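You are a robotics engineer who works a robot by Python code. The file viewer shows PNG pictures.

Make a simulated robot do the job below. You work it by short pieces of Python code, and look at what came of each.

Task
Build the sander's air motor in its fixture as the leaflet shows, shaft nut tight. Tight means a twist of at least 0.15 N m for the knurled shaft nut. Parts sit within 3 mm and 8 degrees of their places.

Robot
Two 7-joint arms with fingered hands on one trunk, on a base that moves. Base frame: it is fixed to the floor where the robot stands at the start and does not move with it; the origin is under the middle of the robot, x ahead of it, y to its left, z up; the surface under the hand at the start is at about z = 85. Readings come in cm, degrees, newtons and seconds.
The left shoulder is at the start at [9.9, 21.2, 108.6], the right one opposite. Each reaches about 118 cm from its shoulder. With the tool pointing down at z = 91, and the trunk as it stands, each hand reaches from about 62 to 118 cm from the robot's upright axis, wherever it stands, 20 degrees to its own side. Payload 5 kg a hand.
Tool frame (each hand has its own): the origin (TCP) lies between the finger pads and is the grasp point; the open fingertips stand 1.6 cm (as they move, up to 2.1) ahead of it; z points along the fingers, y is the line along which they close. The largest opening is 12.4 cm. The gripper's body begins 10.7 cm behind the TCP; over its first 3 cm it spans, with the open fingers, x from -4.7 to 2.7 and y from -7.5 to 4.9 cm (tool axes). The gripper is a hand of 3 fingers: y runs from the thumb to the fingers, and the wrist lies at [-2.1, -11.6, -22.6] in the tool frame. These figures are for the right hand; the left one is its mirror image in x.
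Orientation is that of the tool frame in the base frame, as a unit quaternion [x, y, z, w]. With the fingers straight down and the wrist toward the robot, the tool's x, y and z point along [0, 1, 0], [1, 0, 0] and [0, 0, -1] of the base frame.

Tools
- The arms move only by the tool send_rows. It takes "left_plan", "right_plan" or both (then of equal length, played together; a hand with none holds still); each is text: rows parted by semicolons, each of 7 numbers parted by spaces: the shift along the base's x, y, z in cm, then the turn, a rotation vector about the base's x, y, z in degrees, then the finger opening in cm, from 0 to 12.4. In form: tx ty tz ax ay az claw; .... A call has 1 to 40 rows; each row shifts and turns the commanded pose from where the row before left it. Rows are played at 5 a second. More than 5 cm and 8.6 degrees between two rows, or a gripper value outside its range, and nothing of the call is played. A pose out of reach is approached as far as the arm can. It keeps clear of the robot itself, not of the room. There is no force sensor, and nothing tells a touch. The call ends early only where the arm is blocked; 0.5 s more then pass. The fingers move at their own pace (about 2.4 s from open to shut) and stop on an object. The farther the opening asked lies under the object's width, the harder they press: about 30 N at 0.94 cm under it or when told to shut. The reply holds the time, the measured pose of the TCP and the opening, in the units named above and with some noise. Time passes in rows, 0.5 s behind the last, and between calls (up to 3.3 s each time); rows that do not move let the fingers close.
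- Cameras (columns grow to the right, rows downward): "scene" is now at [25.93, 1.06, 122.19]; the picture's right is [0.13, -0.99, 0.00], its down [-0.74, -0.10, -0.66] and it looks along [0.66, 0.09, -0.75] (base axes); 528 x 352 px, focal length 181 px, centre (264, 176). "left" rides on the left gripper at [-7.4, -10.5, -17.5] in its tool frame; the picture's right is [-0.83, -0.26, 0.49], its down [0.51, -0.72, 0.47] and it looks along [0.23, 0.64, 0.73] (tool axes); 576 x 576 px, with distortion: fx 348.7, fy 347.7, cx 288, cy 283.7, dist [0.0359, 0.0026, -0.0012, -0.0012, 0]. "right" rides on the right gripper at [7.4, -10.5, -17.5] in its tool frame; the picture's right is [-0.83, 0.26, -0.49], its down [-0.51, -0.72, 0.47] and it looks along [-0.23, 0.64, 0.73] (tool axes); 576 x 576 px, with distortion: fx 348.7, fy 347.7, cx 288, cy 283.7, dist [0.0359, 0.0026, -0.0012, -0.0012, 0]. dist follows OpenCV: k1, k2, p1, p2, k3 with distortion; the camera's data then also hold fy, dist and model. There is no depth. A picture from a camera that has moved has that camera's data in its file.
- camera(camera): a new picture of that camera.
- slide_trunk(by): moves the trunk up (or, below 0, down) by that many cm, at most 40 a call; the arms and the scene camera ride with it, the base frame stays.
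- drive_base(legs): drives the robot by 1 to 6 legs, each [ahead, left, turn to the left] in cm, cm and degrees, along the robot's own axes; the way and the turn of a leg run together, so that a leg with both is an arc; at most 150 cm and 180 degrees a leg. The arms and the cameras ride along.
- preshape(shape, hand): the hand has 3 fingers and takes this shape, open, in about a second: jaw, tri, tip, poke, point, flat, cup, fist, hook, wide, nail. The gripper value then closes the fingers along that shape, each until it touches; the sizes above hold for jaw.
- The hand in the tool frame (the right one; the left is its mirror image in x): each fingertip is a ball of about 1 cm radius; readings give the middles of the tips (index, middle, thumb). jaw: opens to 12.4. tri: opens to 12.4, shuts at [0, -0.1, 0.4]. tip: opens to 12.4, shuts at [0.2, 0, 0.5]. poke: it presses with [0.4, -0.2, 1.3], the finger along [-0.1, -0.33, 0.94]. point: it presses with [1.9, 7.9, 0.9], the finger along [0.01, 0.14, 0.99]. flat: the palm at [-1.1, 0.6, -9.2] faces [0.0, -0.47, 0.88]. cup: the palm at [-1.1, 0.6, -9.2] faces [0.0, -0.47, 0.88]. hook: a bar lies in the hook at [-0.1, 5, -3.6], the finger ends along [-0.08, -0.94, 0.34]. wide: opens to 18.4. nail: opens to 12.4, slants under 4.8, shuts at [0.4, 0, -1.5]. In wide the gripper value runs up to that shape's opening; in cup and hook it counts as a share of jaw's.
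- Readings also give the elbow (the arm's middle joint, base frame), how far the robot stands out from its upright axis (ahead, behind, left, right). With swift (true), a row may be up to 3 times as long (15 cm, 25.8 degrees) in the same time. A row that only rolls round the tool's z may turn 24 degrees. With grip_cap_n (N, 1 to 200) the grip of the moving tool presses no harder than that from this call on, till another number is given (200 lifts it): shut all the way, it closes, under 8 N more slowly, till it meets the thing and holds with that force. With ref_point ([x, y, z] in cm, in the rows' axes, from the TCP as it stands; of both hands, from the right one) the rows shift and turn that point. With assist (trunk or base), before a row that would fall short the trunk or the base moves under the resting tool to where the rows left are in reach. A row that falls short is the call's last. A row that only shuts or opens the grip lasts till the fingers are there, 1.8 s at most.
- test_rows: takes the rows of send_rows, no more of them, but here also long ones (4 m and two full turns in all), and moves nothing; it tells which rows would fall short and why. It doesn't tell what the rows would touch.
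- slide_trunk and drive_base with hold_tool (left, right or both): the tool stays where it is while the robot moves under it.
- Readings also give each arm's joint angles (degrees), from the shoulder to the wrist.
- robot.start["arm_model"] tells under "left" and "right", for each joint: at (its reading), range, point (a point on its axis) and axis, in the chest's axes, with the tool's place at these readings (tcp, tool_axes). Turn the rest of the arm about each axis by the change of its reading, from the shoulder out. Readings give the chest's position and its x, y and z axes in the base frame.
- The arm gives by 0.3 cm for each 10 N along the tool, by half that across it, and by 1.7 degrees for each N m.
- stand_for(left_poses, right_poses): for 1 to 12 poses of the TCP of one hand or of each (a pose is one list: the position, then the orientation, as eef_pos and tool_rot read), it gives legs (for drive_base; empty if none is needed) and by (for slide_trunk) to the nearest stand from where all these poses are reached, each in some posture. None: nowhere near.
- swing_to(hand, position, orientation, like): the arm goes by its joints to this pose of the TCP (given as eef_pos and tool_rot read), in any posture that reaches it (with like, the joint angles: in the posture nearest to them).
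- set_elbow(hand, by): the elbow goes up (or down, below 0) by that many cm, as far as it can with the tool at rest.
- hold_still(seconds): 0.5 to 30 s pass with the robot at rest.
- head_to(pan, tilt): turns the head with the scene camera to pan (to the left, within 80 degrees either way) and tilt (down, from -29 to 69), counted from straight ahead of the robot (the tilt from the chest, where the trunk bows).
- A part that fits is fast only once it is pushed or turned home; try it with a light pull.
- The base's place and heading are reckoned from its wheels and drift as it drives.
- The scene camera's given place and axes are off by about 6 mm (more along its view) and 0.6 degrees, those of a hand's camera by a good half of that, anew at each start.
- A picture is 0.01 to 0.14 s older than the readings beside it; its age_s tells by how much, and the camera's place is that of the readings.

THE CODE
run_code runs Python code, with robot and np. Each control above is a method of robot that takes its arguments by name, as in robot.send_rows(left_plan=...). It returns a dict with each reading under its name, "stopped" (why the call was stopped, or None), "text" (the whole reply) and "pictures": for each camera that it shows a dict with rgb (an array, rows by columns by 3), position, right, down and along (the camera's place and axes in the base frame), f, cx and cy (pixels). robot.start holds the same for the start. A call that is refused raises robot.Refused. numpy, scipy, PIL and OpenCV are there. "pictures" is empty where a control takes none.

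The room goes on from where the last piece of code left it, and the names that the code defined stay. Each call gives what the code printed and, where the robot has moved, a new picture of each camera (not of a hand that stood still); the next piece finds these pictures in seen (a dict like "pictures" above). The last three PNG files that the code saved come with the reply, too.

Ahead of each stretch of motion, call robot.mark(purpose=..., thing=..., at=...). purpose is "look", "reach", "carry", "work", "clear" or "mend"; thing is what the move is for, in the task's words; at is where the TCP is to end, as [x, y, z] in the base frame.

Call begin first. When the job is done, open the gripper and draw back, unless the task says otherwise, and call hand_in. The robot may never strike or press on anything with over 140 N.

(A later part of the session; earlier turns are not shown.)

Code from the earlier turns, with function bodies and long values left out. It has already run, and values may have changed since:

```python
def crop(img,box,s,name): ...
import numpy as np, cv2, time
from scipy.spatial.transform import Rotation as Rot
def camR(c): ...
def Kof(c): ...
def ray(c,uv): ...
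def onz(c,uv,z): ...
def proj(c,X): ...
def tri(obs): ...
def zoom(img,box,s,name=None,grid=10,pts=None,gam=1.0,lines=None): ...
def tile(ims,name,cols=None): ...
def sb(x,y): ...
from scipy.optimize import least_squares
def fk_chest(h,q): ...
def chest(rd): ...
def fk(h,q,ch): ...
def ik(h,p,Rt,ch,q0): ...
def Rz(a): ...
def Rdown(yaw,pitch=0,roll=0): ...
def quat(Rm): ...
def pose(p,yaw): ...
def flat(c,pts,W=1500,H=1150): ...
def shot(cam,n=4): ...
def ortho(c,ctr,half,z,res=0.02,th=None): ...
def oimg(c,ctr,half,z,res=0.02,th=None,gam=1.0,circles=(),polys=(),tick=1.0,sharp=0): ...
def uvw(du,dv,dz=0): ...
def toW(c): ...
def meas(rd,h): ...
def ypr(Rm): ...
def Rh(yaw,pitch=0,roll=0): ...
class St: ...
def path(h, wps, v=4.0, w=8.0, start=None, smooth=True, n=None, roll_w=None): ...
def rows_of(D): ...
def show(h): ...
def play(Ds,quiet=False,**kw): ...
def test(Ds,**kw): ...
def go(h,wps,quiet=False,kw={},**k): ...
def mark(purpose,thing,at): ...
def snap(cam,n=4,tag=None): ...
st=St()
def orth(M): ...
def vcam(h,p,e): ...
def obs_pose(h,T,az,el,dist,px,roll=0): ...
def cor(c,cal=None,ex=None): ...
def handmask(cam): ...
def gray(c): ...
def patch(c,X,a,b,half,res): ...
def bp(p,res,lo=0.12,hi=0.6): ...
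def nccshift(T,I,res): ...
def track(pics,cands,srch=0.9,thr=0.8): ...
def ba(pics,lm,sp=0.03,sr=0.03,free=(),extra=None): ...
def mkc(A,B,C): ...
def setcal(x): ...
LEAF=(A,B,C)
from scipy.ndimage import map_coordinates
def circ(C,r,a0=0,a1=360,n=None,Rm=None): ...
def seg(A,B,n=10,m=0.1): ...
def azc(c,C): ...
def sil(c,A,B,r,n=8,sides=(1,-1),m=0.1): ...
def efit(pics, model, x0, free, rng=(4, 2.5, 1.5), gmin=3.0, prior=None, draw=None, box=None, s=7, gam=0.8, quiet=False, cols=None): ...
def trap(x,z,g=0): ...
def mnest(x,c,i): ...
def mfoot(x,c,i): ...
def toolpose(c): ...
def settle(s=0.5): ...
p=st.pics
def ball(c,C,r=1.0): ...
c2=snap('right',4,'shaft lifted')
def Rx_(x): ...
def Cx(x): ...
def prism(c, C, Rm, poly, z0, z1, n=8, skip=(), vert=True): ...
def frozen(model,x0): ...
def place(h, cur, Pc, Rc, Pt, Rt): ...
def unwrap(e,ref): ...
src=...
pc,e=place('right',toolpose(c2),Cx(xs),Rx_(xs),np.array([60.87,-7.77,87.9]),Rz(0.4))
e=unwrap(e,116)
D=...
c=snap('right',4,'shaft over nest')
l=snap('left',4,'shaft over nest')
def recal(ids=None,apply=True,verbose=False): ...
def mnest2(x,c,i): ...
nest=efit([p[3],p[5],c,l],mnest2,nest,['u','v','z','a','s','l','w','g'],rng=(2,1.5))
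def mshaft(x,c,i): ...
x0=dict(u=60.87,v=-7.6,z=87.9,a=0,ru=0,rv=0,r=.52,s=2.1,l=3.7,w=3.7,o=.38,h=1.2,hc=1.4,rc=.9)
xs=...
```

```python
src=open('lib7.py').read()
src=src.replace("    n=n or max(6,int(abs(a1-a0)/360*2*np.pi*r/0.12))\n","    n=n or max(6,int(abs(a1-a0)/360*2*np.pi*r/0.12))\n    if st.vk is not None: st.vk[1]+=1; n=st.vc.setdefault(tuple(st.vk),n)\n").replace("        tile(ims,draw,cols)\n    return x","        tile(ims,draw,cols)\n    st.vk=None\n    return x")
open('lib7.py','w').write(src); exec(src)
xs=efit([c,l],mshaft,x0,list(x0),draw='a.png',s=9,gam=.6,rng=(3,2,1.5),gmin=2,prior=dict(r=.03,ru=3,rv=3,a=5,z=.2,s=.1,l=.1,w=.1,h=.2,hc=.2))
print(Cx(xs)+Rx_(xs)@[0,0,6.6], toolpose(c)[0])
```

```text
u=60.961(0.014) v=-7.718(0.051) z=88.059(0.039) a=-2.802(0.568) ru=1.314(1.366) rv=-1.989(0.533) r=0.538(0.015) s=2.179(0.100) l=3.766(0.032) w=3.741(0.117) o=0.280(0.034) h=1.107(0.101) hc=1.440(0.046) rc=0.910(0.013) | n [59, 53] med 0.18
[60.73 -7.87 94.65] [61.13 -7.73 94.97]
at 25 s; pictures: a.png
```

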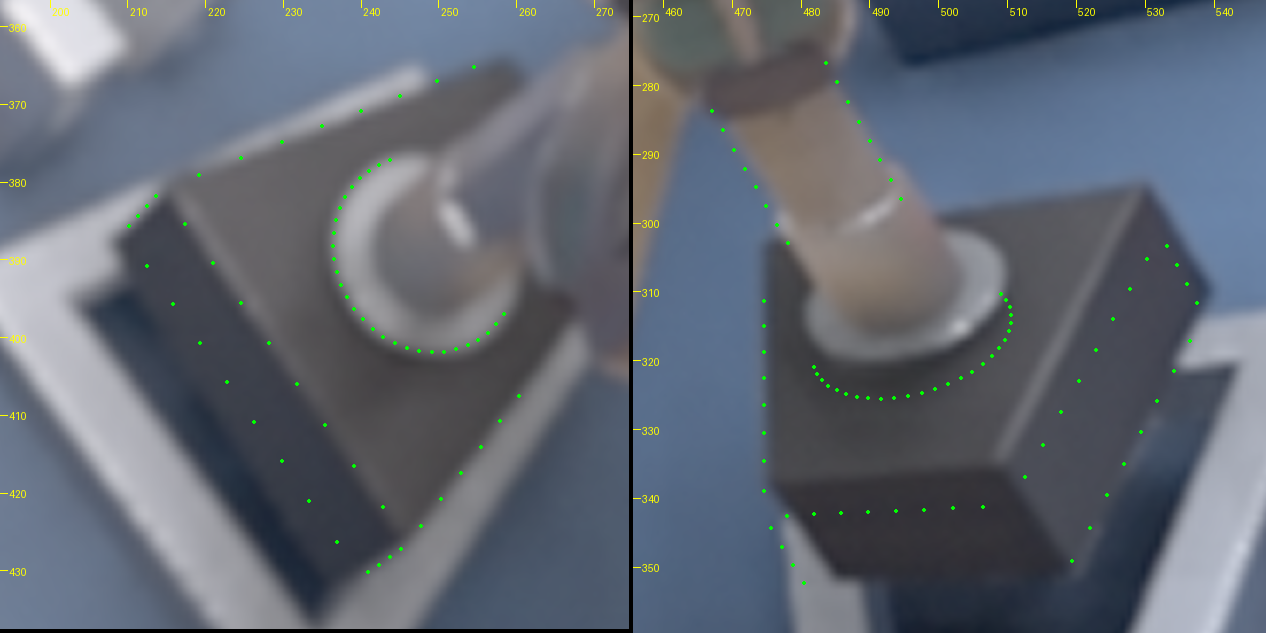

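```python
def pfit(obs,x0,free,prior=None):
    # obs: list of (pic, fn(x)->3D, uv)
    cs=[cor(o[0]) for o in obs]
    def f(v):
        y=dict(x0);y.update(zip(free,v))
        r=[proj(c_,o[1](y))[0]-o[2] for c_,o in zip(cs,obs)]
        if prior: r.append(np.array([(y[k]-x0[k])/sg*.5 for k,sg in prior.items()]))
        return np.concatenate(r)
    so=least_squares(f,[x0[k] for k in free]); y=dict(x0);y.update(zip(free,so.x))
    print('pfit',' '.join('%s=%.3f'%(k,y[k]) for k in free),'res',so.fun[:2*len(obs)].round(1)); return y
def cn(k,t):
    def g(x):
        o=x['o'];FP=[(x['s']/2,x['w']/2+o),(-x['s']/2,x['w']/2+o),(-x['l']/2,-x['w']/2+o),(x['l']/2,-x['w']/2+o)]
        return Cx(x)+Rx_(x)@np.r_[FP[k],x['h']*t]
    return g
ax=lambda z:(lambda x:Cx(x)+Rx_(x)@[0,0,x[z] if isinstance(z,str) else z])
obs=[(l,cn(0,1),(475.5,337.5)),(l,cn(1,1),(508.5,335)),(l,cn(2,1),(529.5,294.5)),(l,cn(3,1),(474.7,302.5)),(l,cn(0,0),(485.5,351.3)),(l,cn(1,0),(519,351)),(l,cn(2,0),(539.3,309.3)),
(c,cn(2,1),(215.5,380.5)),(c,cn(3,1),(245.5,426)),(c,cn(1,1),(259.5,364)),(c,cn(2,0),(208.3,387)),(l,ax('hc'),(495.3,309.7)),(c,ax('hc'),(248.8,389))]
y=pfit(obs,x0,['u','v','z','a','ru','rv','s','l','w','o','h','hc'])
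xs=efit([c,l],mshaft,y,list(x0),draw='a.png',s=9,gam=.6,rng=(1.5,1.2),gmin=2,prior=dict(r=.03,ru=3,rv=3,a=5,z=.2,s=.1,l=.1,w=.1,h=.2,hc=.2))
print(Cx(xs)+Rx_(xs)@[0,0,6.6], toolpose(c)[0])
```

```text
pfit u=60.848 v=-8.027 z=88.061 a=-3.097 ru=-0.981 rv=0.468 s=2.053 l=3.640 w=3.687 o=0.334 h=1.475 hc=1.825 res [-0.2  0.2 -0.4  0.1 -0.2 -0.1 -0.2  0.5 -0.1  0.7 -0.5 -0.5 -0.6  0.2 -0.5 -0.8 -0.3 -0.7 -0.9 -0.3 -1.  -0.  -1.   0.3 -0.8 -0.4]
u=60.913(0.014) v=-8.009(0.032) z=87.901(0.038) a=-2.041(0.435) ru=-0.862(0.681) rv=-0.813(0.402) r=0.532(0.016) s=2.129(0.033) l=3.703(0.026) w=3.631(0.036) o=0.287(0.018) h=1.562(0.040) hc=1.914(0.047) rc=0.884(0.014) | n [65, 80] med 0.22
[60.82 -7.91 94.5 ] [61.13 -7.73 94.97]
at 25 s; pictures: a.png
```

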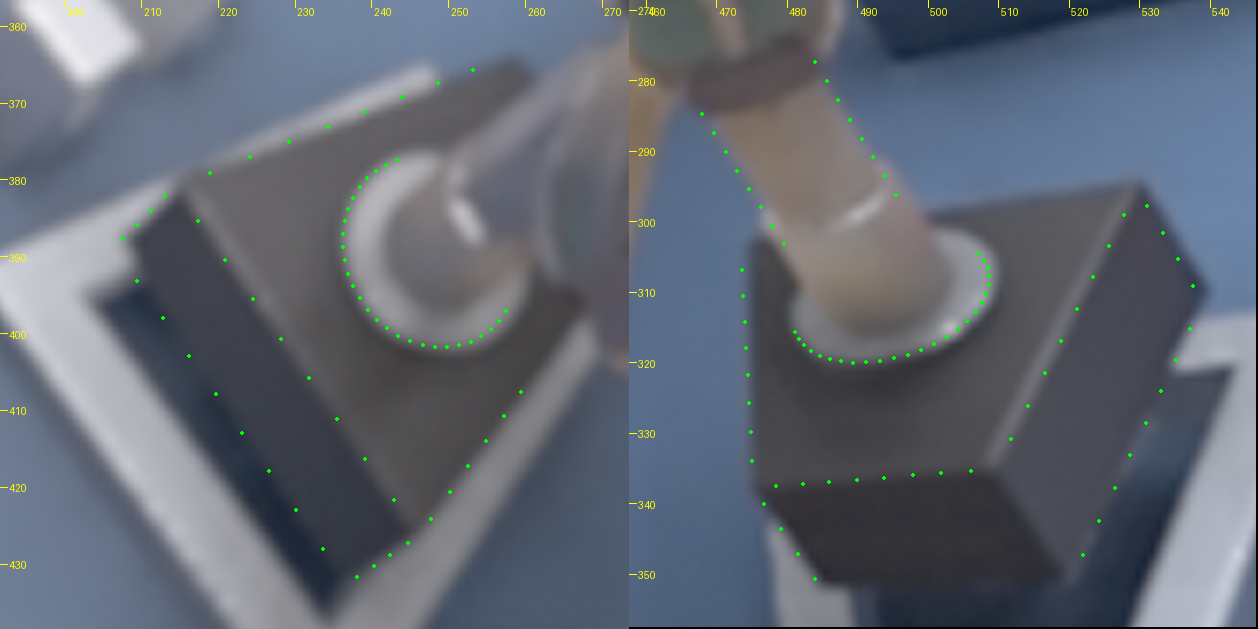

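```python
def shift(h,d,dyaw=0,g=None,n=None,v=0.6,about=None,tilt=(0,0),quiet=False,kw={}):
    Rn=Rot.from_rotvec(np.radians([tilt[0],tilt[1],0])).as_matrix()@Rz(dyaw)
    p=st.p[h]+np.array(d,float)
    if about is not None: p=p+(Rn-np.eye(3))@(st.p[h]-np.array(about))
    e=unwrap(ypr(Rn@Rh(*st.e[h])),st.e[h][0]+dyaw)
    return go(h,[(p,e,g)],v=v,n=n,quiet=quiet,kw=kw)
shift('right',(0.06,0.23,-0.6),2.9,about=(60.88,-8.02,88),tilt=(0.7,0),n=3); settle()
c=snap('right',4,'shaft rim'); l=snap('left',4,'shaft rim'); print(toolpose(c)[0])
y=dict(xs);y.update(u=60.94,v=-7.8,z=87.37,a=.4,ru=0,rv=0,s=2.1,l=3.67,w=3.66,o=.31,h=1.5,hc=1.87)
xs2=efit([c,l],mshaft,y,['u','v','z','a','ru','rv'],draw='a.png',s=9,gam=.6,rng=(2,1.2),gmin=2,prior=dict(ru=1,rv=1))
```

```text
t 26.1 chest [-5.66, -15.48, 109.25]
right cmd [61.04 -7.7  94.39] [122.26  -4.71   0.36] g0.00 | dp [ 0.01  0.15 -0.03] dr [-0.2   0.22 -0.11] w 0.23 q [124.5, 19.2, -75.7, 66.0, 123.0, -90.4, -71.8] tips [[0.21, 1.0, 0.58], [-1.31, -0.23, -7.13], [-0.04, -1.22, 0.29]]
[61.26 -7.65 94.28]
u=60.989(0.015) v=-7.894(0.024) z=87.295(0.014) a=0.227(0.541) ru=-0.390(0.650) rv=-1.414(0.393) | n [41, 74] med 0.24
at 27 s; pictures: scene, right, a.png
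```

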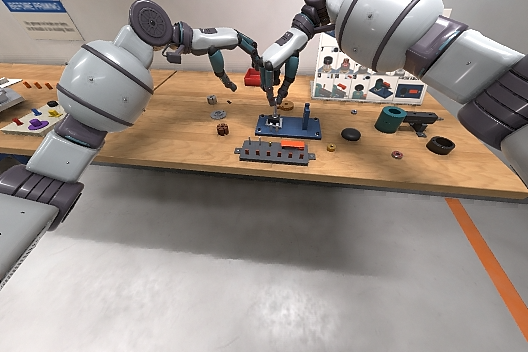

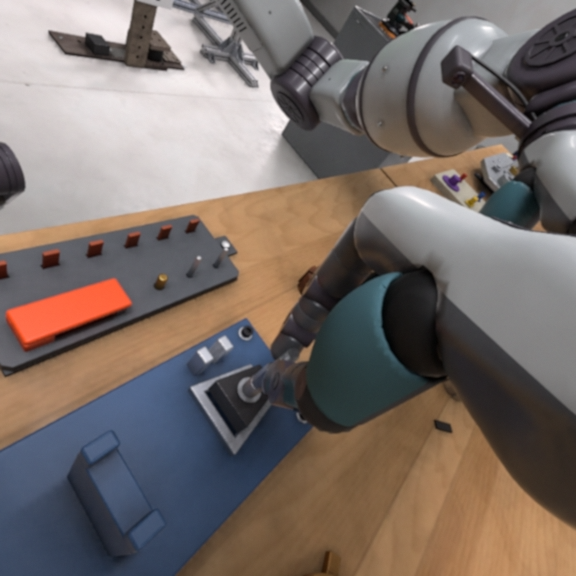

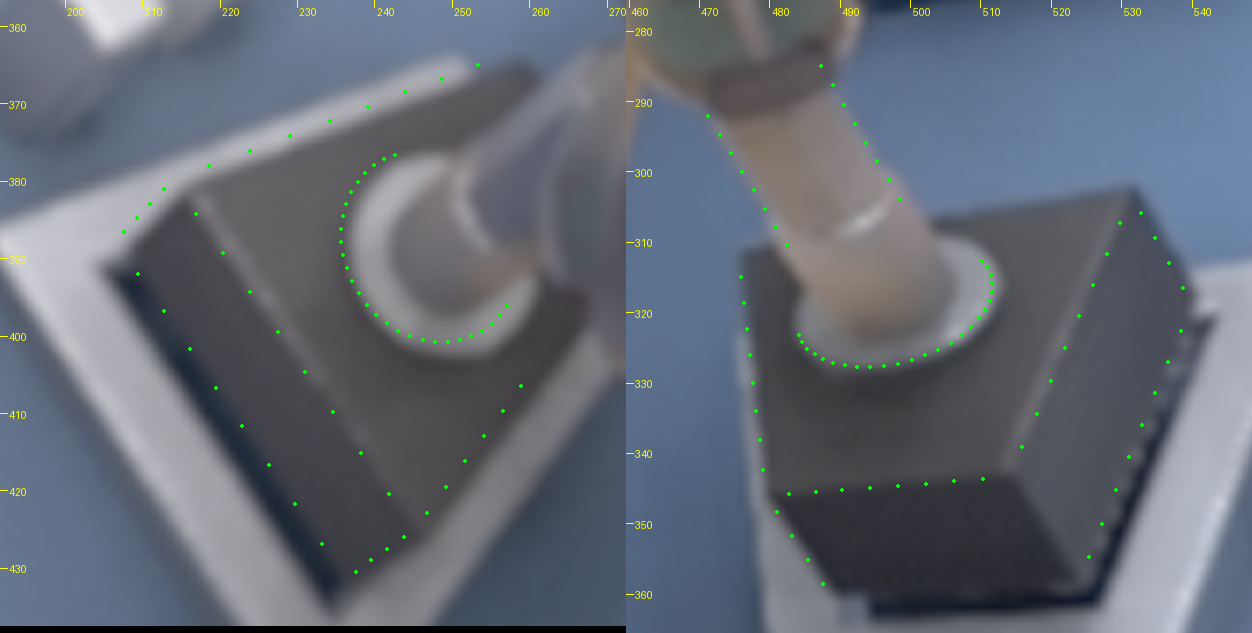

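```python
p=st.pics
tile([zoom(p[13],(60,310,320,576),3.4,grid=20,gam=.7),zoom(p[5],(400,180,576,440),3.45,grid=20,gam=.7)],'a.png')
tile([zoom(p[3],(410,170,576,345),4.5,grid=20,gam=.7),zoom(p[2],(0,390,130,576),4.2,grid=20,gam=.7)],'b.png')
```

```text
at 27 s; pictures: a.png, b.png
```

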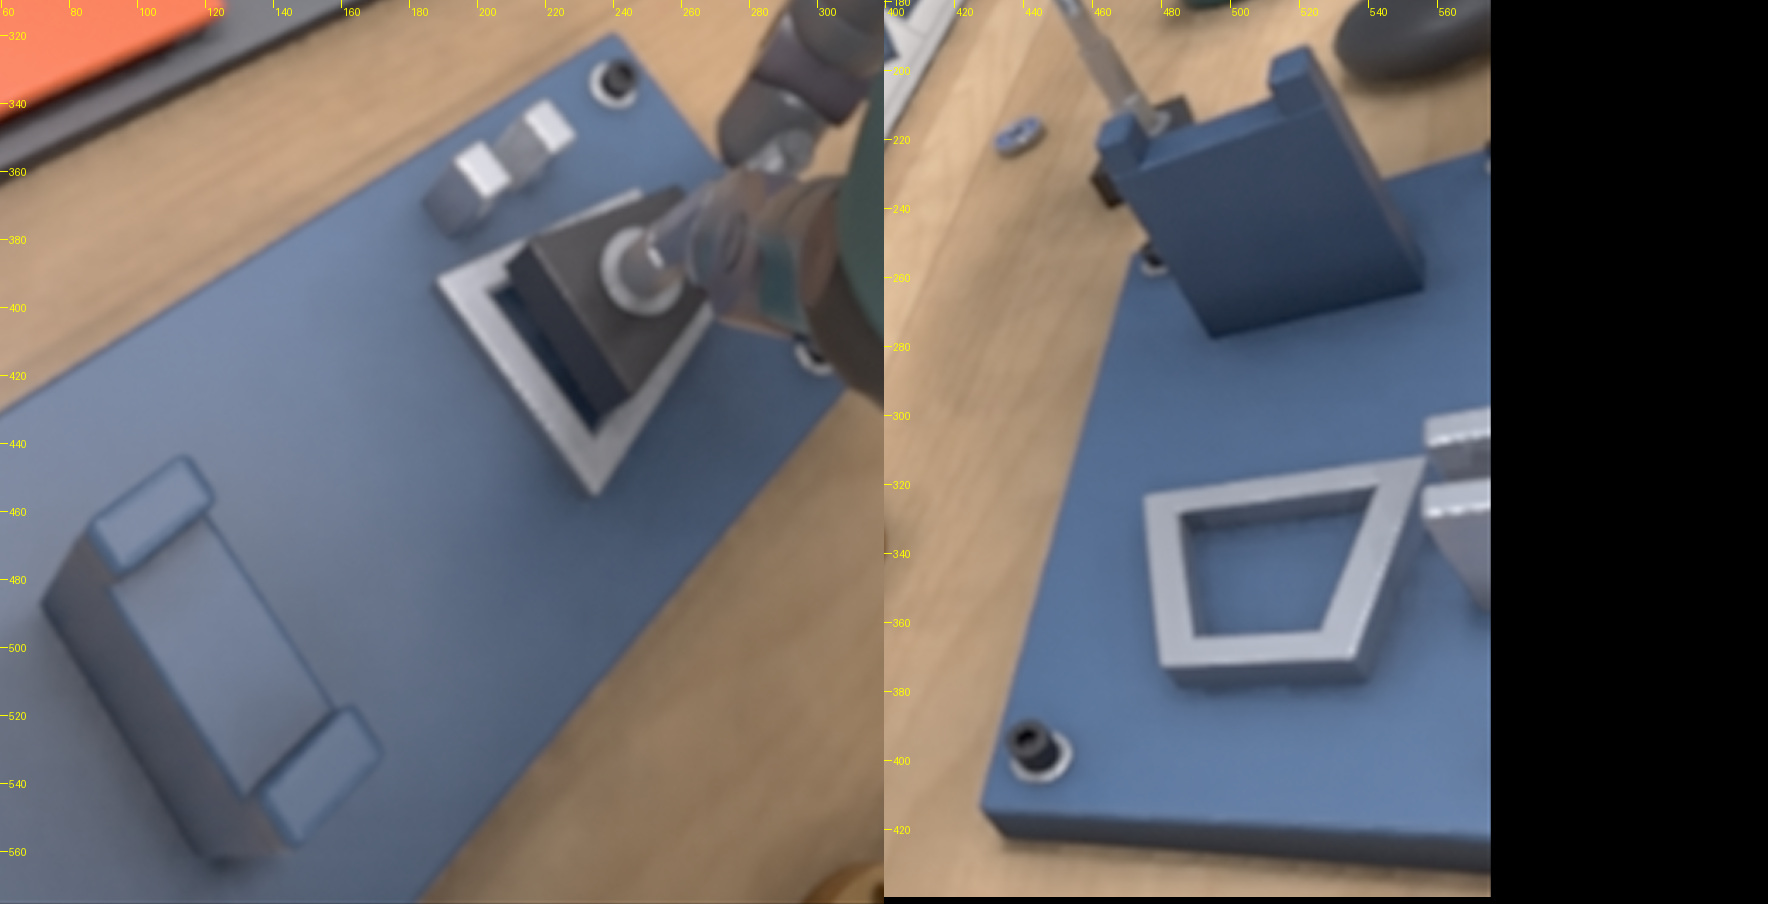

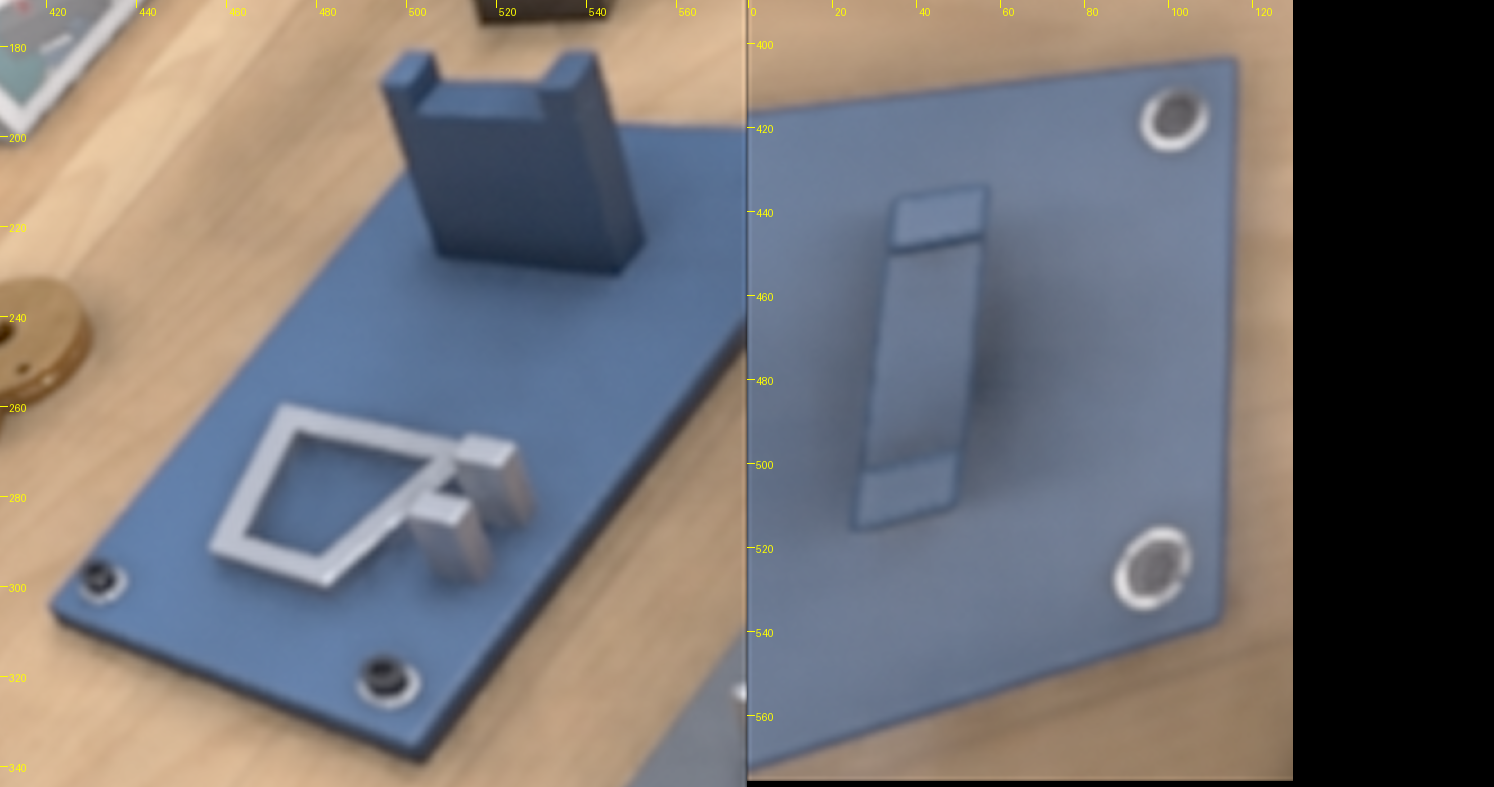

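```python
C_=lambda i:cor(st.pics[i])
for n,o in [('plate nl',[(13,(239.5,318.7)),(3,(504,335))]),('plate fl',[(5,(427.5,413)),(3,(420.5,304))]),('washer nl',[(13,(240,333.7)),(3,(496,321.3))]),('washer fl',[(5,(445,399)),(3,(432.7,299))]),
 ('postL',[(13,(221,346.5)),(3,(507.5,282.5))]),('postR',[(13,(201,359.3)),(3,(517.5,269.8))]),('sad near',[(13,(104,461)),(3,(535.5,185.5)),(2,(37.5,506)),(5,(517,196.5))]),('sad far',[(13,(154,538)),(3,(500,184.3)),(2,(45,441)),(5,(467,215.5))]),
 ('sad seat far-left',[(5,(475.5,227)),(3,(502.5,195))]),('sad foot',[(5,(495,277.5)),(3,(506.5,226))])]:
    print(n,tri([(C_(i),uv) for i,uv in o]))
for n,uv in [('fr',(116.5,403)),('nr',(113,538)),('wfr',(101.3,418)),('wnr',(96,524.7))]: print(n,onz(C_(2),uv,86.2))
print([onz(C_(13),uv,89.0) for uv in [(192.7,355.5),(200.3,350.7),(209.3,362.7),(202,368)]])
print([onz(C_(13),uv,92.0) for uv in [(85,464),(114,442.5),(122.7,456.5),(94.5,479)]])
```

```text
plate nl (array([55.51, -2.05, 86.02]), [0.05, 0.05])
plate fl (array([66.17, -1.8 , 86.45]), [0.03, 0.03])
washer nl (array([56.82, -3.17, 86.32]), [0.04, 0.04])
washer fl (array([65.17, -3.12, 86.4 ]), [0.0, 0.0])
postL (array([57.15, -6.93, 88.67]), [0.01, 0.01])
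postR (array([57.14, -8.84, 88.67]), [0.03, 0.03])
sad near (array([ 59.1 , -17.64,  92.88]), [0.03, 0.14, 0.07, 0.1])
sad far (array([ 63.02, -17.64,  92.93]), [0.03, 0.11, 0.05, 0.07])
sad seat far-left (array([ 62.41, -16.57,  92.16]), [0.03, 0.03])
sad foot (array([ 63.32, -16.72,  86.49]), [0.06, 0.06])
fr [ 66.46 -22.9   86.2 ]
nr [ 55.61 -22.97  86.2 ]
wfr [ 65.24 -21.66  86.2 ]
wnr [ 56.87 -21.68  86.2 ]
[array([56.61, -9.36, 89.  ]), array([56.61, -8.68, 89.  ]), array([57.7 , -8.68, 89.  ]), array([57.72, -9.37, 89.  ])]
[array([ 58.67, -18.11,  92.  ]), array([ 58.64, -16.76,  92.  ]), array([ 59.43, -16.78,  92.  ]), array([ 59.47, -18.12,  92.  ])]
at 27 s; pictures: none, as the robot has not moved
```

```python
lib9=r'''
from scipy.ndimage import spline_filter
def spl(c):
    if 'spl' not in c: c['spl']=[spline_filter(np.asarray(c['rgb'][...,j],np.float64),3).astype(np.float32) for j in range(3)]
    return c['spl']
def findedges(c0,c,P,T,R_,gmin):
    uv=proj(c,P);t=proj(c,P+T*.01)-uv;t/=np.linalg.norm(t,axis=1,keepdims=True);nn=np.stack([-t[:,1],t[:,0]],1)
    k=np.arange(-R_-1,R_+1.01,.25);prof=0;sp=spl(c0)
    for w in (-.8,0,.8):
        q=np.clip(uv[:,None]+k[None,:,None]*nn[:,None]+w*t[:,None],0,575)
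        prof=prof+np.stack([map_coordinates(sp[j],[q[...,1],q[...,0]],order=3,mode='nearest',prefilter=False) for j in range(3)],-1)/3
    g=np.linalg.norm(prof[:,4:]-prof[:,:-4],axis=-1)/np.sqrt(3);kk=k[2:-2]
    off=np.zeros(len(P));ok=np.zeros(len(P),bool);front=(P-c['position'])@c['along']>5
    for j in range(len(P)):
        if not front[j] or uv[j].min()<3 or uv[j].max()>572: continue
        gg=g[j];pk=np.nonzero((gg[1:-1]>=gg[:-2])&(gg[1:-1]>gg[2:])&(gg[1:-1]>gmin))[0]+1
        if len(pk)==0: continue
        m=pk[np.argmax(gg[pk]*np.exp(-kk[pk]**2/(2*R_**2)))]
        off[j]=kk[m]+.25*.5*(gg[m-1]-gg[m+1])/(gg[m-1]-2*gg[m]+gg[m+1]);ok[j]=True
    return uv+off[:,None]*nn,nn,ok
def efit(pics,model,x0,free,rng=(3,2,1.3),gmin=3.0,prior=None,draw=None,box=None,s=7,gam=0.8,quiet=False,cols=None,exfree=False,mask=False,sp=0.07,sr=0.2):
    x=dict(x0);nf=len(free);N=len(pics)
    E=np.array([c.get('ex',np.zeros(6)) for c in pics],float);cs=[cor(c) for c in pics]
    def pts(x,i):
        st.vk=[i,0];L=model(x,cs[i],i); return np.vstack([l[0] for l in L]),np.vstack([l[1] for l in L])
    for R_ in rng:
        O=[];st.vc={};cs=[cor(c,None,e) for c,e in zip(pics,E)];PP=[]
        for i,c in enumerate(cs):
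            P,T=pts(x,i);e,nn,ok=findedges(pics[i],c,P,T,R_,gmin);PP.append(P)
            if mask:
                iu=np.clip(e,0,575).astype(int);ok&=handmask(c['cam'])[iu[:,1],iu[:,0]]==0
            O.append((e,nn,ok))
        fs=0.25+R_*.08;cache={}
        def f(v):
            y=dict(x);y.update(zip(free,v[:nf]));r=[];key=tuple(v[:nf])
            if key not in cache:
                if len(cache)>3: cache.clear()
                cache[key]=[pts(y,i)[0] for i in range(N)] if nf else PP
            for i,c in enumerate(cs):
                e,nn,ok=O[i]
                if exfree: c=cor(pics[i],None,v[nf+6*i:nf+6*i+6])
                d=(((proj(c,cache[key][i])-e)*nn).sum(1))[ok]
                r.append(np.sign(d)*fs*np.sqrt(np.log1p((d/fs)**2)))
            if prior: r.append(np.array([(y[k]-x0[k])/sg*.3 for k,sg in prior.items()]))
            if exfree: r.append(v[nf:]/np.tile([sp]*3+[sr]*3,N)*.5)
            return np.concatenate(r)
        v0=np.r_[[x[k] for k in free],E.ravel() if exfree else []]
        so=least_squares(lambda d:f(v0+d),np.zeros(len(v0)),x_scale='jac',max_nfev=25);v=v0+so.x;x.update(zip(free,v[:nf]))
        if exfree: E=v[nf:].reshape(-1,6)
    sd=np.sqrt(np.abs(np.diag(np.linalg.pinv(so.jac.T@so.jac))))*0.4
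    if exfree:
        for c,e in zip(pics,E): c['ex']=e.copy()
        cs=[cor(c) for c in pics]
    if not quiet: print(' '.join('%s=%.3f(%.2f)'%(k,x[k],d) for k,d in zip(free,sd)),'| n',[(int(o[2].sum()),len(o[2])) for o in O],'med',np.median(abs(so.fun)).round(2),('ex '+str(E.round(2)) if exfree else ''))
    if draw:
        ims=[]
        for i,c in enumerate(cs):
            uv=proj(c,pts(x,i)[0]);uv=uv[(uv.min(1)>0)&(uv.max(1)<576)];m=(uv.min(0)+uv.max(0))/2;hh=box or (uv.max(0)-uv.min(0)).max()/2+8
            ims.append(zoom(c,(m[0]-hh,m[1]-hh,m[0]+hh,m[1]+hh),(s*70 if box is None else 2*box*s)/(2*hh),None,10 if hh<70 else 50,uv,gam))
        tile(ims,draw,cols)
    st.vk=None
    return x
def rect(u0,u1,v0,v1): return [(u1,v1),(u0,v1),(u0,v0),(u1,v0)]
def mfix(x,c,i,parts='pnwfs'):
    C=np.array([x['u'],x['v'],0]);Rm=Rz(x['a']);W=lambda *q:C+Rm@np.array(q);E=[];d=Rm.T@(c['position']-C)
    if 'p' in parts:
        V=[W(*q,x['zp']) for q in rect(-x['pu'],x['pu'],x['pv0'],x['pv1'])]
        E+=[seg(V[k],V[(k+1)%4],n,.03) for k,n in enumerate([16,30,16,30])]
    if 'w' in parts:
        for a in (-1,1):
            for b in (x['wv0'],x['wv1']):
                Cw=W(a*x['wu'],b,x['zw']);az=azc(c,Cw);E.append(circ(Cw,x['rw'],az-100,az+100,8))
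    if 'n' in parts or 'N' in parts:
        for g in ([0,x['g']] if 'n' in parts else [x['g']]):
            V=[W(*q,x['zn']) for q in [(x['s']/2+g*.81,x['w']/2+g+x['o']),(-x['s']/2-g*.81,x['w']/2+g+x['o']),(-x['l']/2-g*1.23,-x['w']/2-g+x['o']),(x['l']/2+g*1.23,-x['w']/2-g+x['o'])]]
            E+=[seg(V[k],V[(k+1)%4],8) for k in range(4)]
    if 'f' in parts:
        for a in (-1,1):
            V=[W(*q,x['zf']) for q in rect(x['fu0'],x['fu1'],a*x['fv']-x['fw'],a*x['fv']+x['fw'])]
            E+=[seg(V[k],V[(k+1)%4],3,.3) for k in range(4)]
    if 's' in parts:
        E+=prism(c,C,Rm,rect(-x['su'],x['su'],x['sv0'],x['sv1']),x['zp'],x['zs'],6,skip=('t0','t2'))
    return E
def reg(c,parts='pNwfs',**k):
    c.pop('ex',None); return efit([c],lambda x,c_,i:mfix(x,c_,i,parts),FX,[],exfree=True,mask=True,**k)
'''
open('lib9.py','w').write(lib9); exec(lib9)
FX=dict(u=61.0,v=-7.85,a=0.3,zp=86.25,pu=5.45,pv0=-15.05,pv1=5.95,wu=4.2,wv0=-13.8,wv1=4.7,zw=86.35,rw=.7,zn=87.1,s=2.25,l=3.83,w=3.8,o=.38,g=.7,zf=88.67,fu0=-4.42,fu1=-3.28,fv=.95,fw=.35,su=2.35,sv0=-10.45,sv1=-9.0,zs=92.9)
ids=[0,1,2,3,4,5,13,14,15,16]
t0=time.time()
FX=efit([st.pics[i] for i in ids],lambda x,c,i:mfix(x,c,i,'pnwfs' if ids[i]<13 else 'pNwfs'),FX,list(FX),exfree=True,mask=True,rng=(3,2,1.3),draw='a.png',cols=4,s=6)
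print(time.time()-t0)
```

```text
u=61.045(0.03) v=-7.936(0.03) a=0.210(0.05) zp=86.078(0.05) pu=5.461(0.01) pv0=-14.995(0.02) pv1=5.944(0.01) wu=4.189(0.01) wv0=-13.722(0.02) wv1=4.697(0.01) zw=86.276(0.05) rw=0.653(0.01) zn=86.942(0.05) s=2.243(0.02) l=3.826(0.02) w=3.855(0.01) o=0.299(0.01) g=0.709(0.01) zf=88.736(0.04) fu0=-4.423(0.01) fu1=-3.353(0.01) fv=0.949(0.01) fw=0.378(0.01) su=2.361(0.01) sv0=-10.375(0.01) sv1=-9.214(0.02) zs=92.857(0.04) | n [(126, 242), (109, 242), (78, 236), (205, 242), (29, 236), (169, 242), (104, 204), (117, 210), (104, 204), (117, 210)] med 0.12 ex [[ 0.02 -0.01  0.04 -0.07 -0.01 -0.03]
 [ 0.01 -0.01 -0.    0.06 -0.02 -0.03]
 [-0.05  0.02 -0.1   0.03 -0.14 -0.04]
 [ 0.01 -0.02 -0.02 -0.08 -0.   -0.11]
 [-0.   -0.02  0.   -0.09  0.01  0.07]
 [-0.05  0.04  0.01 -0.05 -0.02 -0.03]
 [ 0.06 -0.01 -0.01 -0.04  0.1   0.09]
 [ 0.01  0.01  0.02  0.1  -0.15 -0.04]
 [-0.01 -0.01  0.03 -0.02  0.19  0.06]
 [ 0.01  0.02  0.02  0.09 -0.16 -0.05]]
52.30205249786377
at 27 s; pictures: a.png
```

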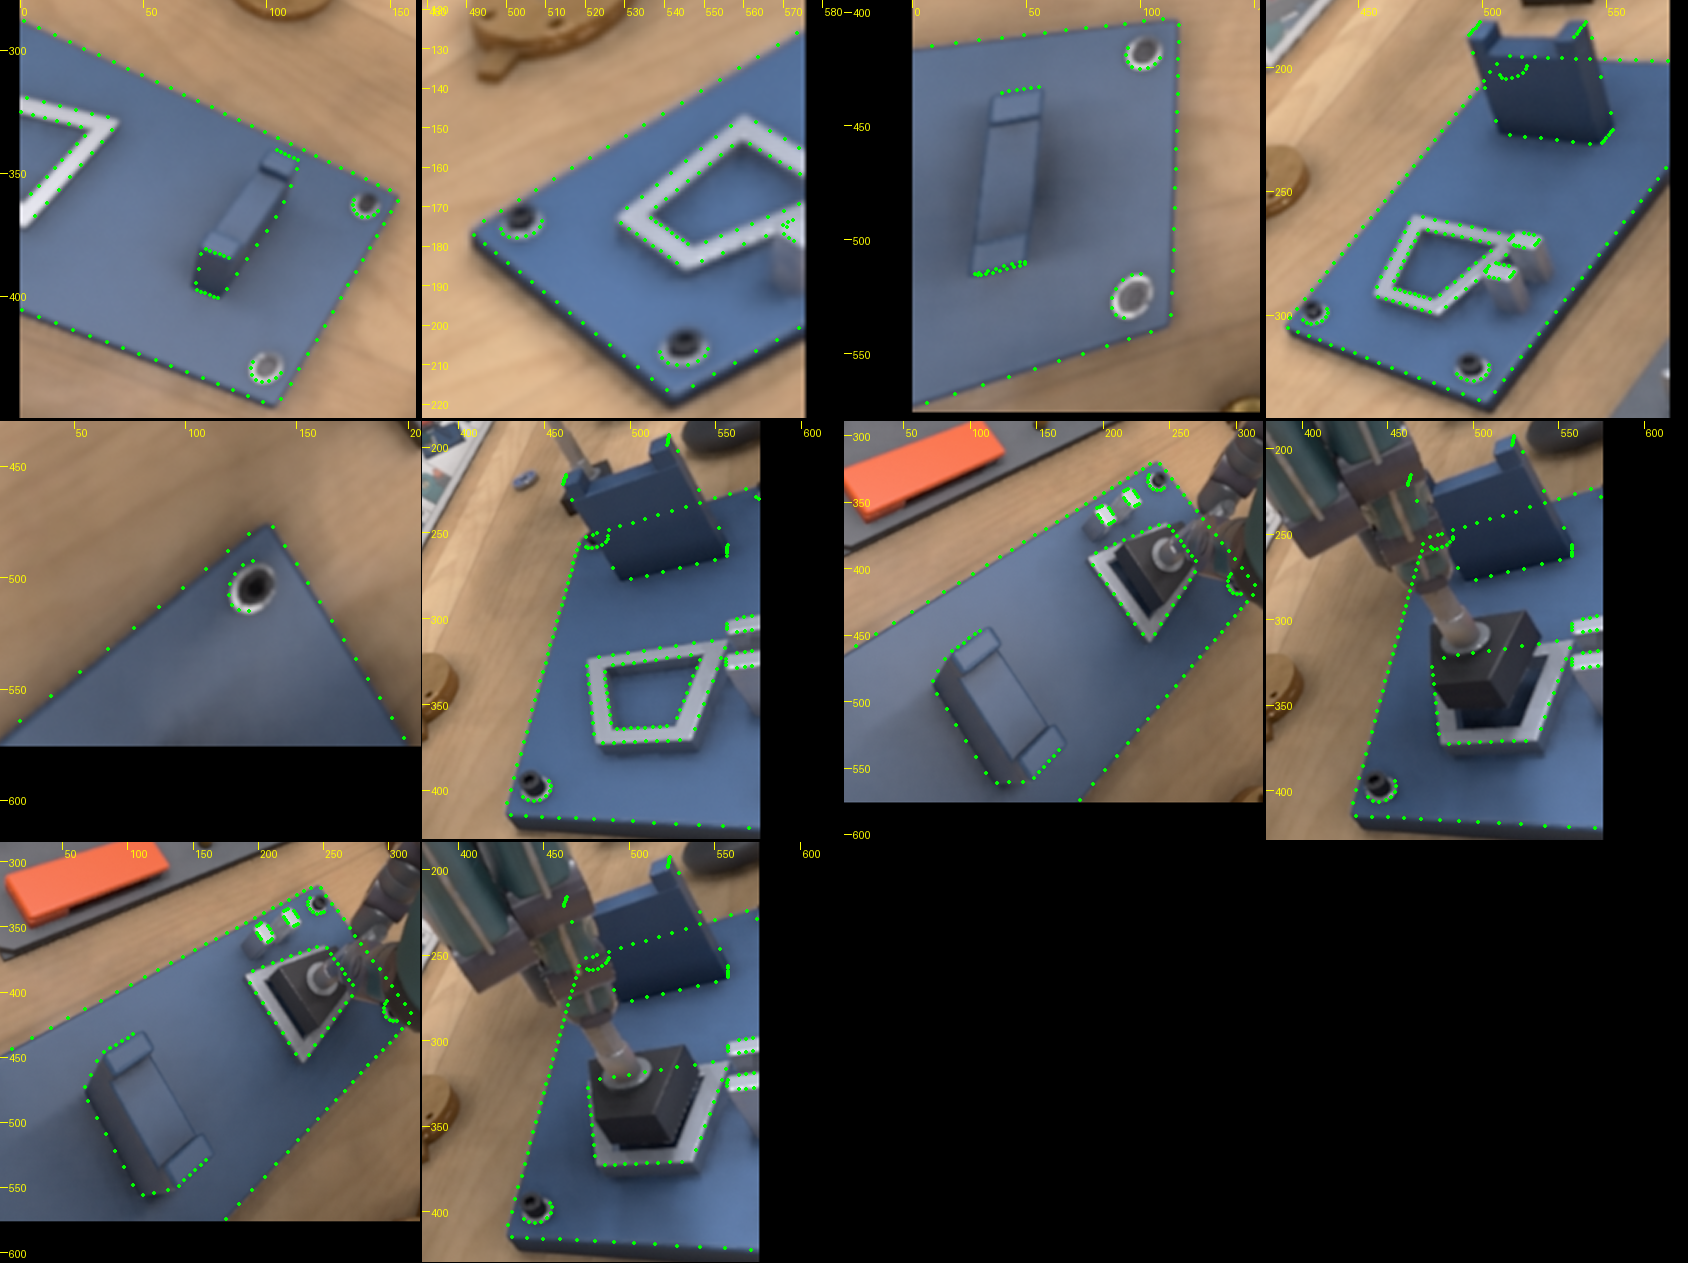

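```python
AX=np.array([FX['u'],FX['v'],0])
y=dict(xs2); y.update(u=61.0,v=-7.95,z=87.25)
xs2=efit([c,l],mshaft,y,['u','v','z','a','ru','rv','s','l','w','h','hc','rc'],draw='a.png',s=8,gam=.6,rng=(2,1.2),gmin=2,prior=dict(ru=1,rv=1,s=.05,l=.05,w=.05,h=.05))
print(toolpose(cor(c,{'right':np.zeros(6)}))[0])
```

```text
u=60.992(0.01) v=-7.839(0.02) z=87.228(0.02) a=0.446(0.24) ru=0.522(0.39) rv=-0.582(0.22) s=2.117(0.02) l=3.730(0.02) w=3.721(0.02) h=1.611(0.02) hc=1.941(0.02) rc=0.902(0.01) | n [(66, 66), (81, 82)] med 0.16 
[61.18 -7.67 94.3 ]
at 27 s; pictures: a.png
```

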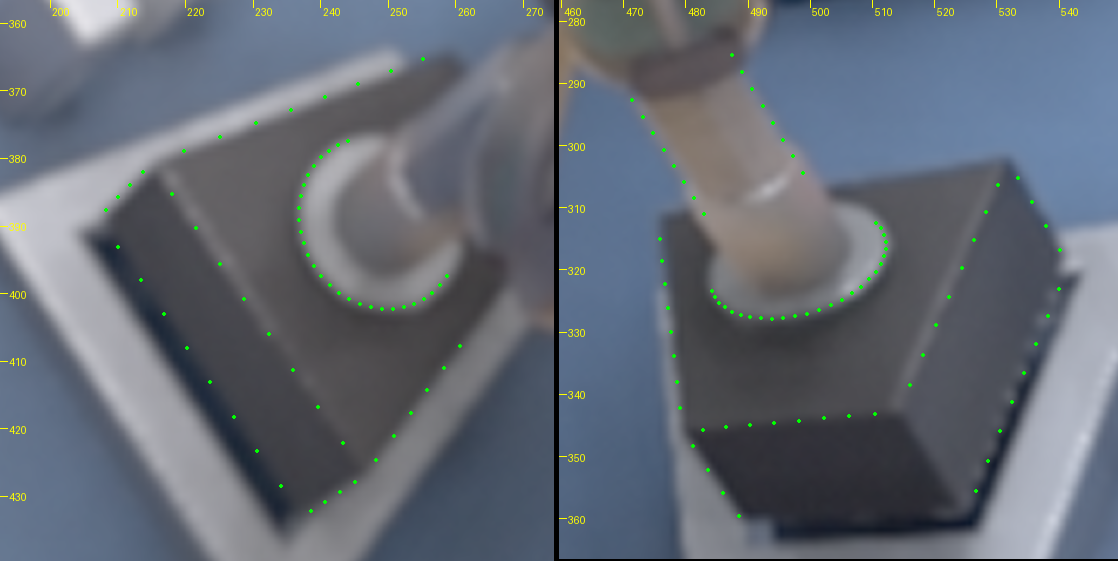

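```python
p0=st.p['right'].copy()
go('right',[(p0+[.05,-.1,-.1],None,None),(p0+[.05,-.1,-1.2],None,None)],v=0.2,smooth=False); 
c=snap('right',4,'shaft in'); l=snap('left',4,'shaft in'); reg(c);reg(l)
y=dict(xs2); y.update(u=61.045,v=-7.94,z=86.1)
xs3=efit([c,l],mshaft,y,['u','v','z','a','ru','rv'],draw='a.png',s=8,gam=.6,rng=(2,1.2),gmin=2,prior=dict(ru=1,rv=1))
```

```text
t 28.3 chest [-5.66, -15.48, 109.25]
right cmd [61.09 -7.8  93.19] [122.26  -4.71   0.36] g0.00 | dp [0.13 0.13 0.02] dr [-0.2   0.22 -0.11] w 0.23 q [123.7, 19.3, -75.7, 66.0, 122.4, -90.1, -72.3] tips [[0.21, 1.0, 0.58], [-1.31, -0.23, -7.13], [-0.04, -1.22, 0.29]]
 | n [(101, 204)] med 0.11 ex [[ 0.14 -0.07  0.07 -0.01 -0.03 -0.08]]
 | n [(118, 210)] med 0.16 ex [[ 0.    0.02  0.01  0.07 -0.16 -0.03]]
u=61.079(0.01) v=-7.948(0.02) z=86.092(0.01) a=0.085(0.28) ru=0.276(0.45) rv=-0.802(0.28) | n [(61, 66), (71, 82)] med 0.14
at 28 s; pictures: scene, right, a.png
```

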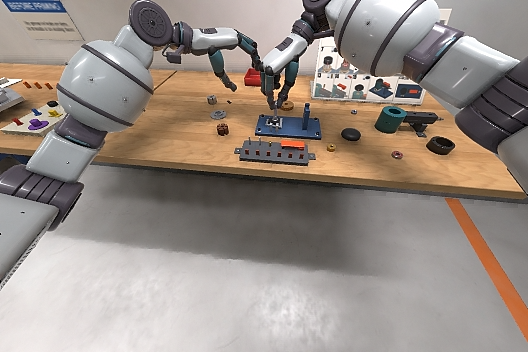

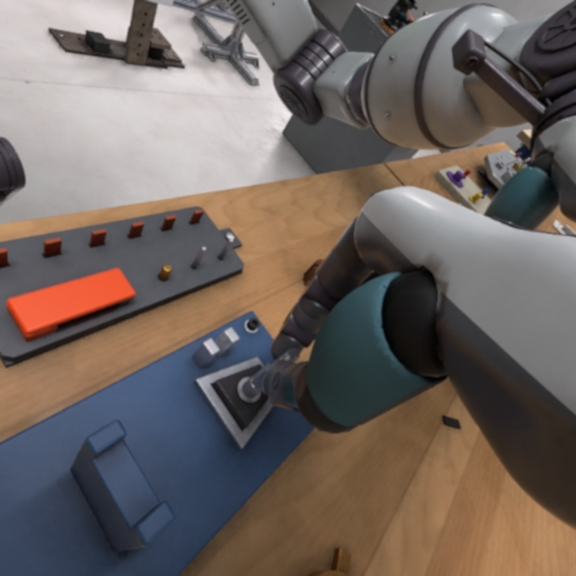

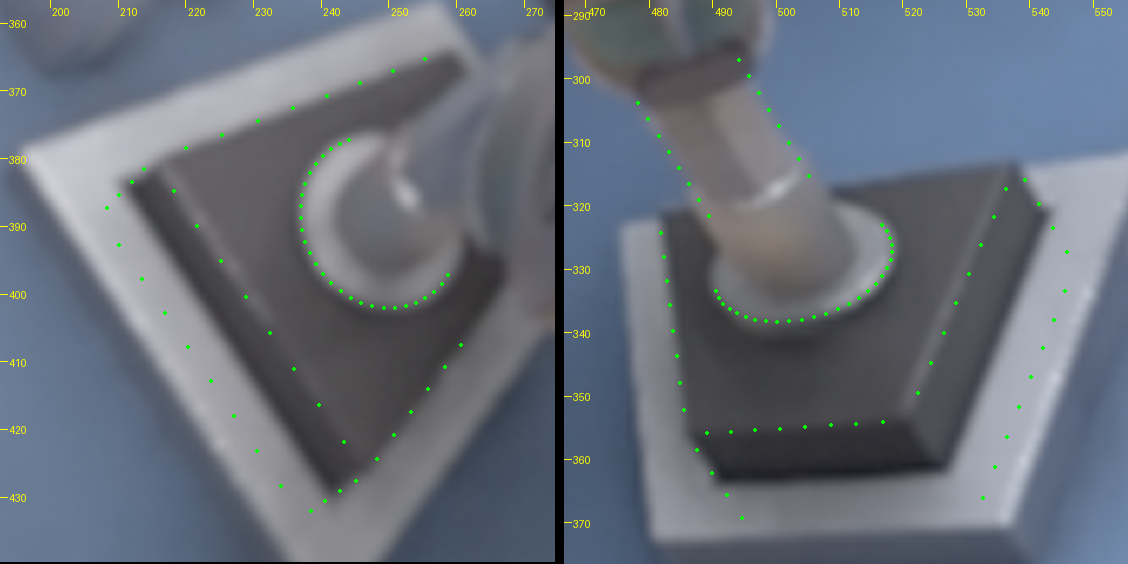

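```python
lib10=r'''
def truepose(c):
    return toolpose(cor(c,{'right':np.zeros(6),'left':np.zeros(6)}))
def cyl(c,C,Rm,r,z0,z1,top=(0,360),bot=True,side=True,n=None):
    d=Rm.T@(c['position']-C);a=np.degrees(np.arctan2(d[1],d[0]));E=[]
    if top: E.append(circ(C+Rm@[0,0,z1],r,a+top[0],a+top[1],n,Rm))
    if bot:
        b=(-75,75) if bot is True else bot
        E.append(circ(C+Rm@[0,0,z0],r,a+b[0],a+b[1],n,Rm))
    if side: E+=sil(c,C+Rm@[0,0,z0],C+Rm@[0,0,z1],r,max(2,int((z1-z0)/.25)),m=.2,sides=(1,-1) if side is True else side)
    return E
def views(P,n=6,cams=('left','right'),ids=None,marg=25):
    out=[]
    for q in st.pics:
        if q['cam'] not in cams or (ids is not None and q['id'] not in ids): continue
        c=cor(q);d=np.array(P)-c['position']
        if d@c['along']<5: continue
        uv=proj(c,P)[0]
        if uv.min()<marg or uv.max()>576-marg or handmask(q['cam'])[int(uv[1]),int(uv[0])]: continue
        out.append((round(float(np.linalg.norm(d)),1),q['id'],q['cam'][0],uv.round().astype(int).tolist(),int(np.degrees(np.arctan2(d[1],d[0]))),int(np.degrees(np.arcsin(-d[2]/np.linalg.norm(d))))))
    return sorted(out)[:n]
def look(ids,P,half=3.0,name='a.png',size=450,gam=.75,cols=None):
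    ims=[]
    for i in ids:
        q=st.pics[i] if np.isscalar(i) else i;c=cor(q);uv=proj(c,P)[0];hh=int(half*350/((np.array(P)-c['position'])@c['along']))
        ims.append(zoom(c,(uv[0]-hh,uv[1]-hh,uv[0]+hh,uv[1]+hh),size/(2*hh),None,10,None,gam))
    tile(ims,name,cols)
'''
open('lib10.py','w').write(lib10); exec(lib10)
for i in [0,1,2,3,4,5,13,14,15,16,17,18]:
    q=st.pics[i]; a,b=truepose(q); print(i,q['cam'],a-q['cp'],ypr(b)-q['ce'])
print(views((50.5,-43.8,85.5))); print(views((74.7,-11,85.5)))
look([2,4,6],(50.5,-43.8,85.5),2.5,'a.png'); look([5,3,0],(74.7,-11,85.5),4.5,'b.png')
```

```text
0 right [-0.1  -0.04 -0.02] [-0.06  0.03 -0.13]
1 left [ 0.25  0.08 -0.22] [-0.06 -0.03 -0.05]
2 right [-0.14 -0.   -0.19] [-0.19  0.01 -0.02]
3 left [ 0.25 -0.02 -0.24] [ 0.14 -0.04  0.09]
4 right [ 0.07 -0.03 -0.07] [-0.09 -0.21 -0.37]
5 left [ 0.12  0.02 -0.18] [ 0.05 -0.05  0.13]
13 right [ 0.16  0.1  -0.04] [-0.19 -0.02  0.01]
14 left [ 0.2  -0.   -0.19] [ 0.02 -0.02  0.2 ]
15 right [ 0.14  0.03 -0.09] [-0.06  0.09  0.24]
16 left [ 0.19 -0.01 -0.19] [ 0.02 -0.03  0.19]
17 right [ 0.17  0.01 -0.03] [-0.09  0.05  0.12]
18 left [ 0.19 -0.   -0.2 ] [ 0.05 -0.05  0.18]
[(39.9, 10, 'r', [452, 446], -123, 37), (41.9, 6, 'r', [425, 449], -123, 41), (41.9, 8, 'r', [425, 449], -123, 41), (42.6, 11, 'r', [419, 451], -123, 41), (44.3, 4, 'r', [395, 458], -123, 44), (47.7, 2, 'r', [324, 533], -106, 55)]
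[(39.8, 7, 'l', [379, 343], -45, 32), (39.8, 9, 'l', [379, 343], -45, 32), (39.8, 12, 'l', [378, 343], -45, 32), (39.8, 14, 'l', [379, 343], -45, 32), (39.8, 16, 'l', [379, 343], -45, 32), (39.8, 18, 'l', [379, 343], -45, 32)]
at 28 s; pictures: a.png, b.png
```

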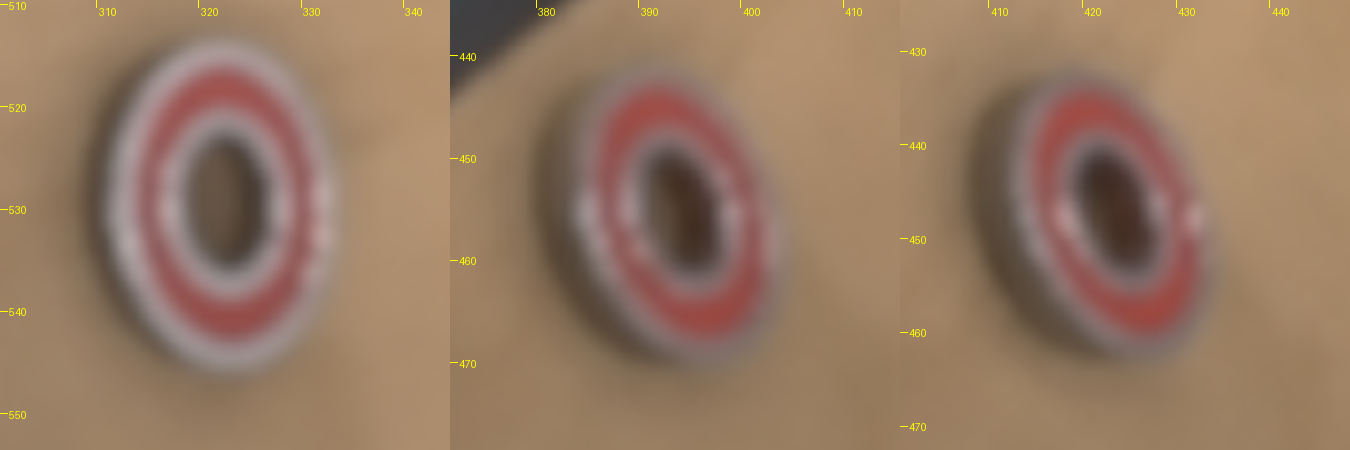

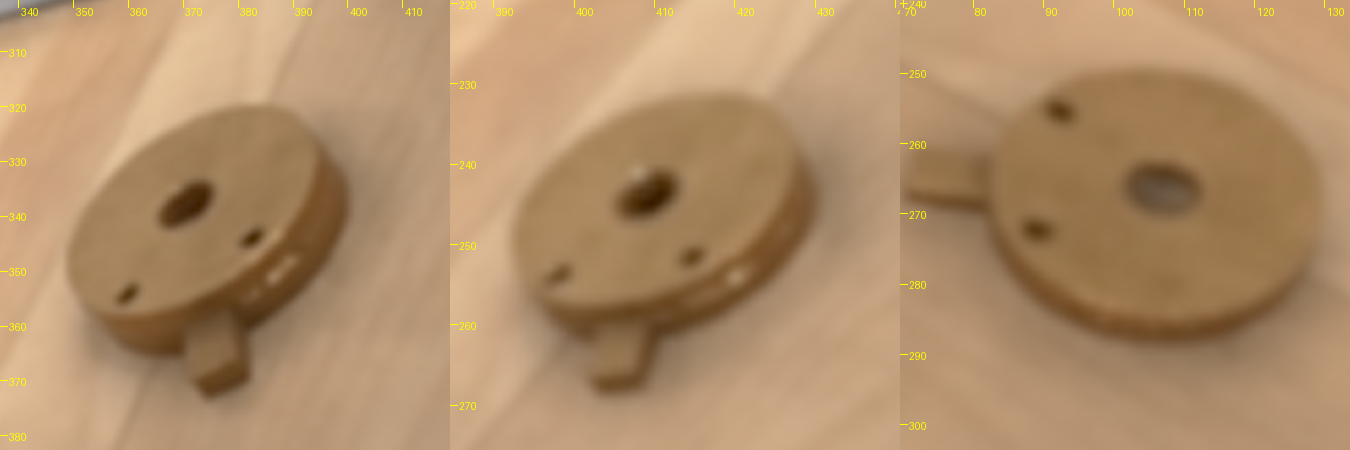

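```python
RB,e=tri([(C_(2),(322.5,529.3)),(C_(4),(394.3,455)),(C_(6),(423.7,446.7))]); print(RB,e, onz(C_(2),(322.5,529.3),85.8),onz(C_(6),(423.7,446.7),85.8))
RB=onz(C_(2),(322.5,529.3),85.8)
mark('clear','shaft',st.p['right']+[0,0,4.5])
go('right',[(None,None,2.6)],n=1,quiet=True)
p0=st.p['right'].copy()
mark('reach','red bearing',(RB[0],RB[1],85.5))
go('right',[(p0+[0,0,3.8],None,3.5),((57,-18,99),(105,0,0),7),((RB[0]+.3,RB[1]+2,94),(70,0,0),12.4)],v=3.2)
r=robot.preshape(shape='tri',hand='right'); st.rd=r
c=snap('right',3,'red1'); l=snap('left',4,'shaft alone')
go('right',[((RB[0],RB[1],88.6),(70,0,0),4.4)],n=7); settle()
c2=snap('right',4,'red2'); show('right')
look([c,c2],RB,3.5,'a.png',600); look([l],AX+[0,0,90],5,'b.png',800)
```

```text
[ 50.93 -43.55  85.85] [0.06, 0.07, 0.03] [ 50.91 -43.52  85.8 ] [ 50.93 -43.58  85.8 ]
t 33.3 chest [-5.69, -15.29, 109.39]
right cmd [ 51.21 -41.52  94.  ] [70.  0.  0.] g12.40 | dp [-0.   -0.06  0.09] dr [ 0.22 -0.08 -0.11] w 8.9 q [123.6, 67.4, -76.3, 104.5, 112.1, -69.9, -34.5] tips [[-0.06, 5.27, 0.5], [-1.22, -0.56, -5.71], [-0.04, -5.45, 0.37]]
t 37.1 chest [-5.75, -15.37, 109.69]
right cmd [ 50.91 -43.52  88.6 ] [70.  0.  0.] g4.40 | dp [0.01 0.24 0.02] dr [ 0.11 -0.04 -0.11] w 4.68 q [118.8, 69.3, -77.5, 104.8, 111.0, -65.9, -38.5] tips [[1.2, 3.23, 0.51], [-1.31, 3.19, 0.51], [-0.06, -3.47, 0.42]]
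right cmd [ 50.91 -43.52  88.6 ] [70.  0.  0.] g4.40 | dp [0.01 0.24 0.03] dr [ 0.11 -0.04 -0.11] w 4.29 q [118.8, 69.3, -77.5, 104.8, 111.0, -65.9, -38.5] tips [[1.2, 3.23, 0.51], [-1.31, 3.08, 0.5], [0.05, -3.3, 0.39]]
at 38 s; pictures: scene, right, a.png, b.png
```

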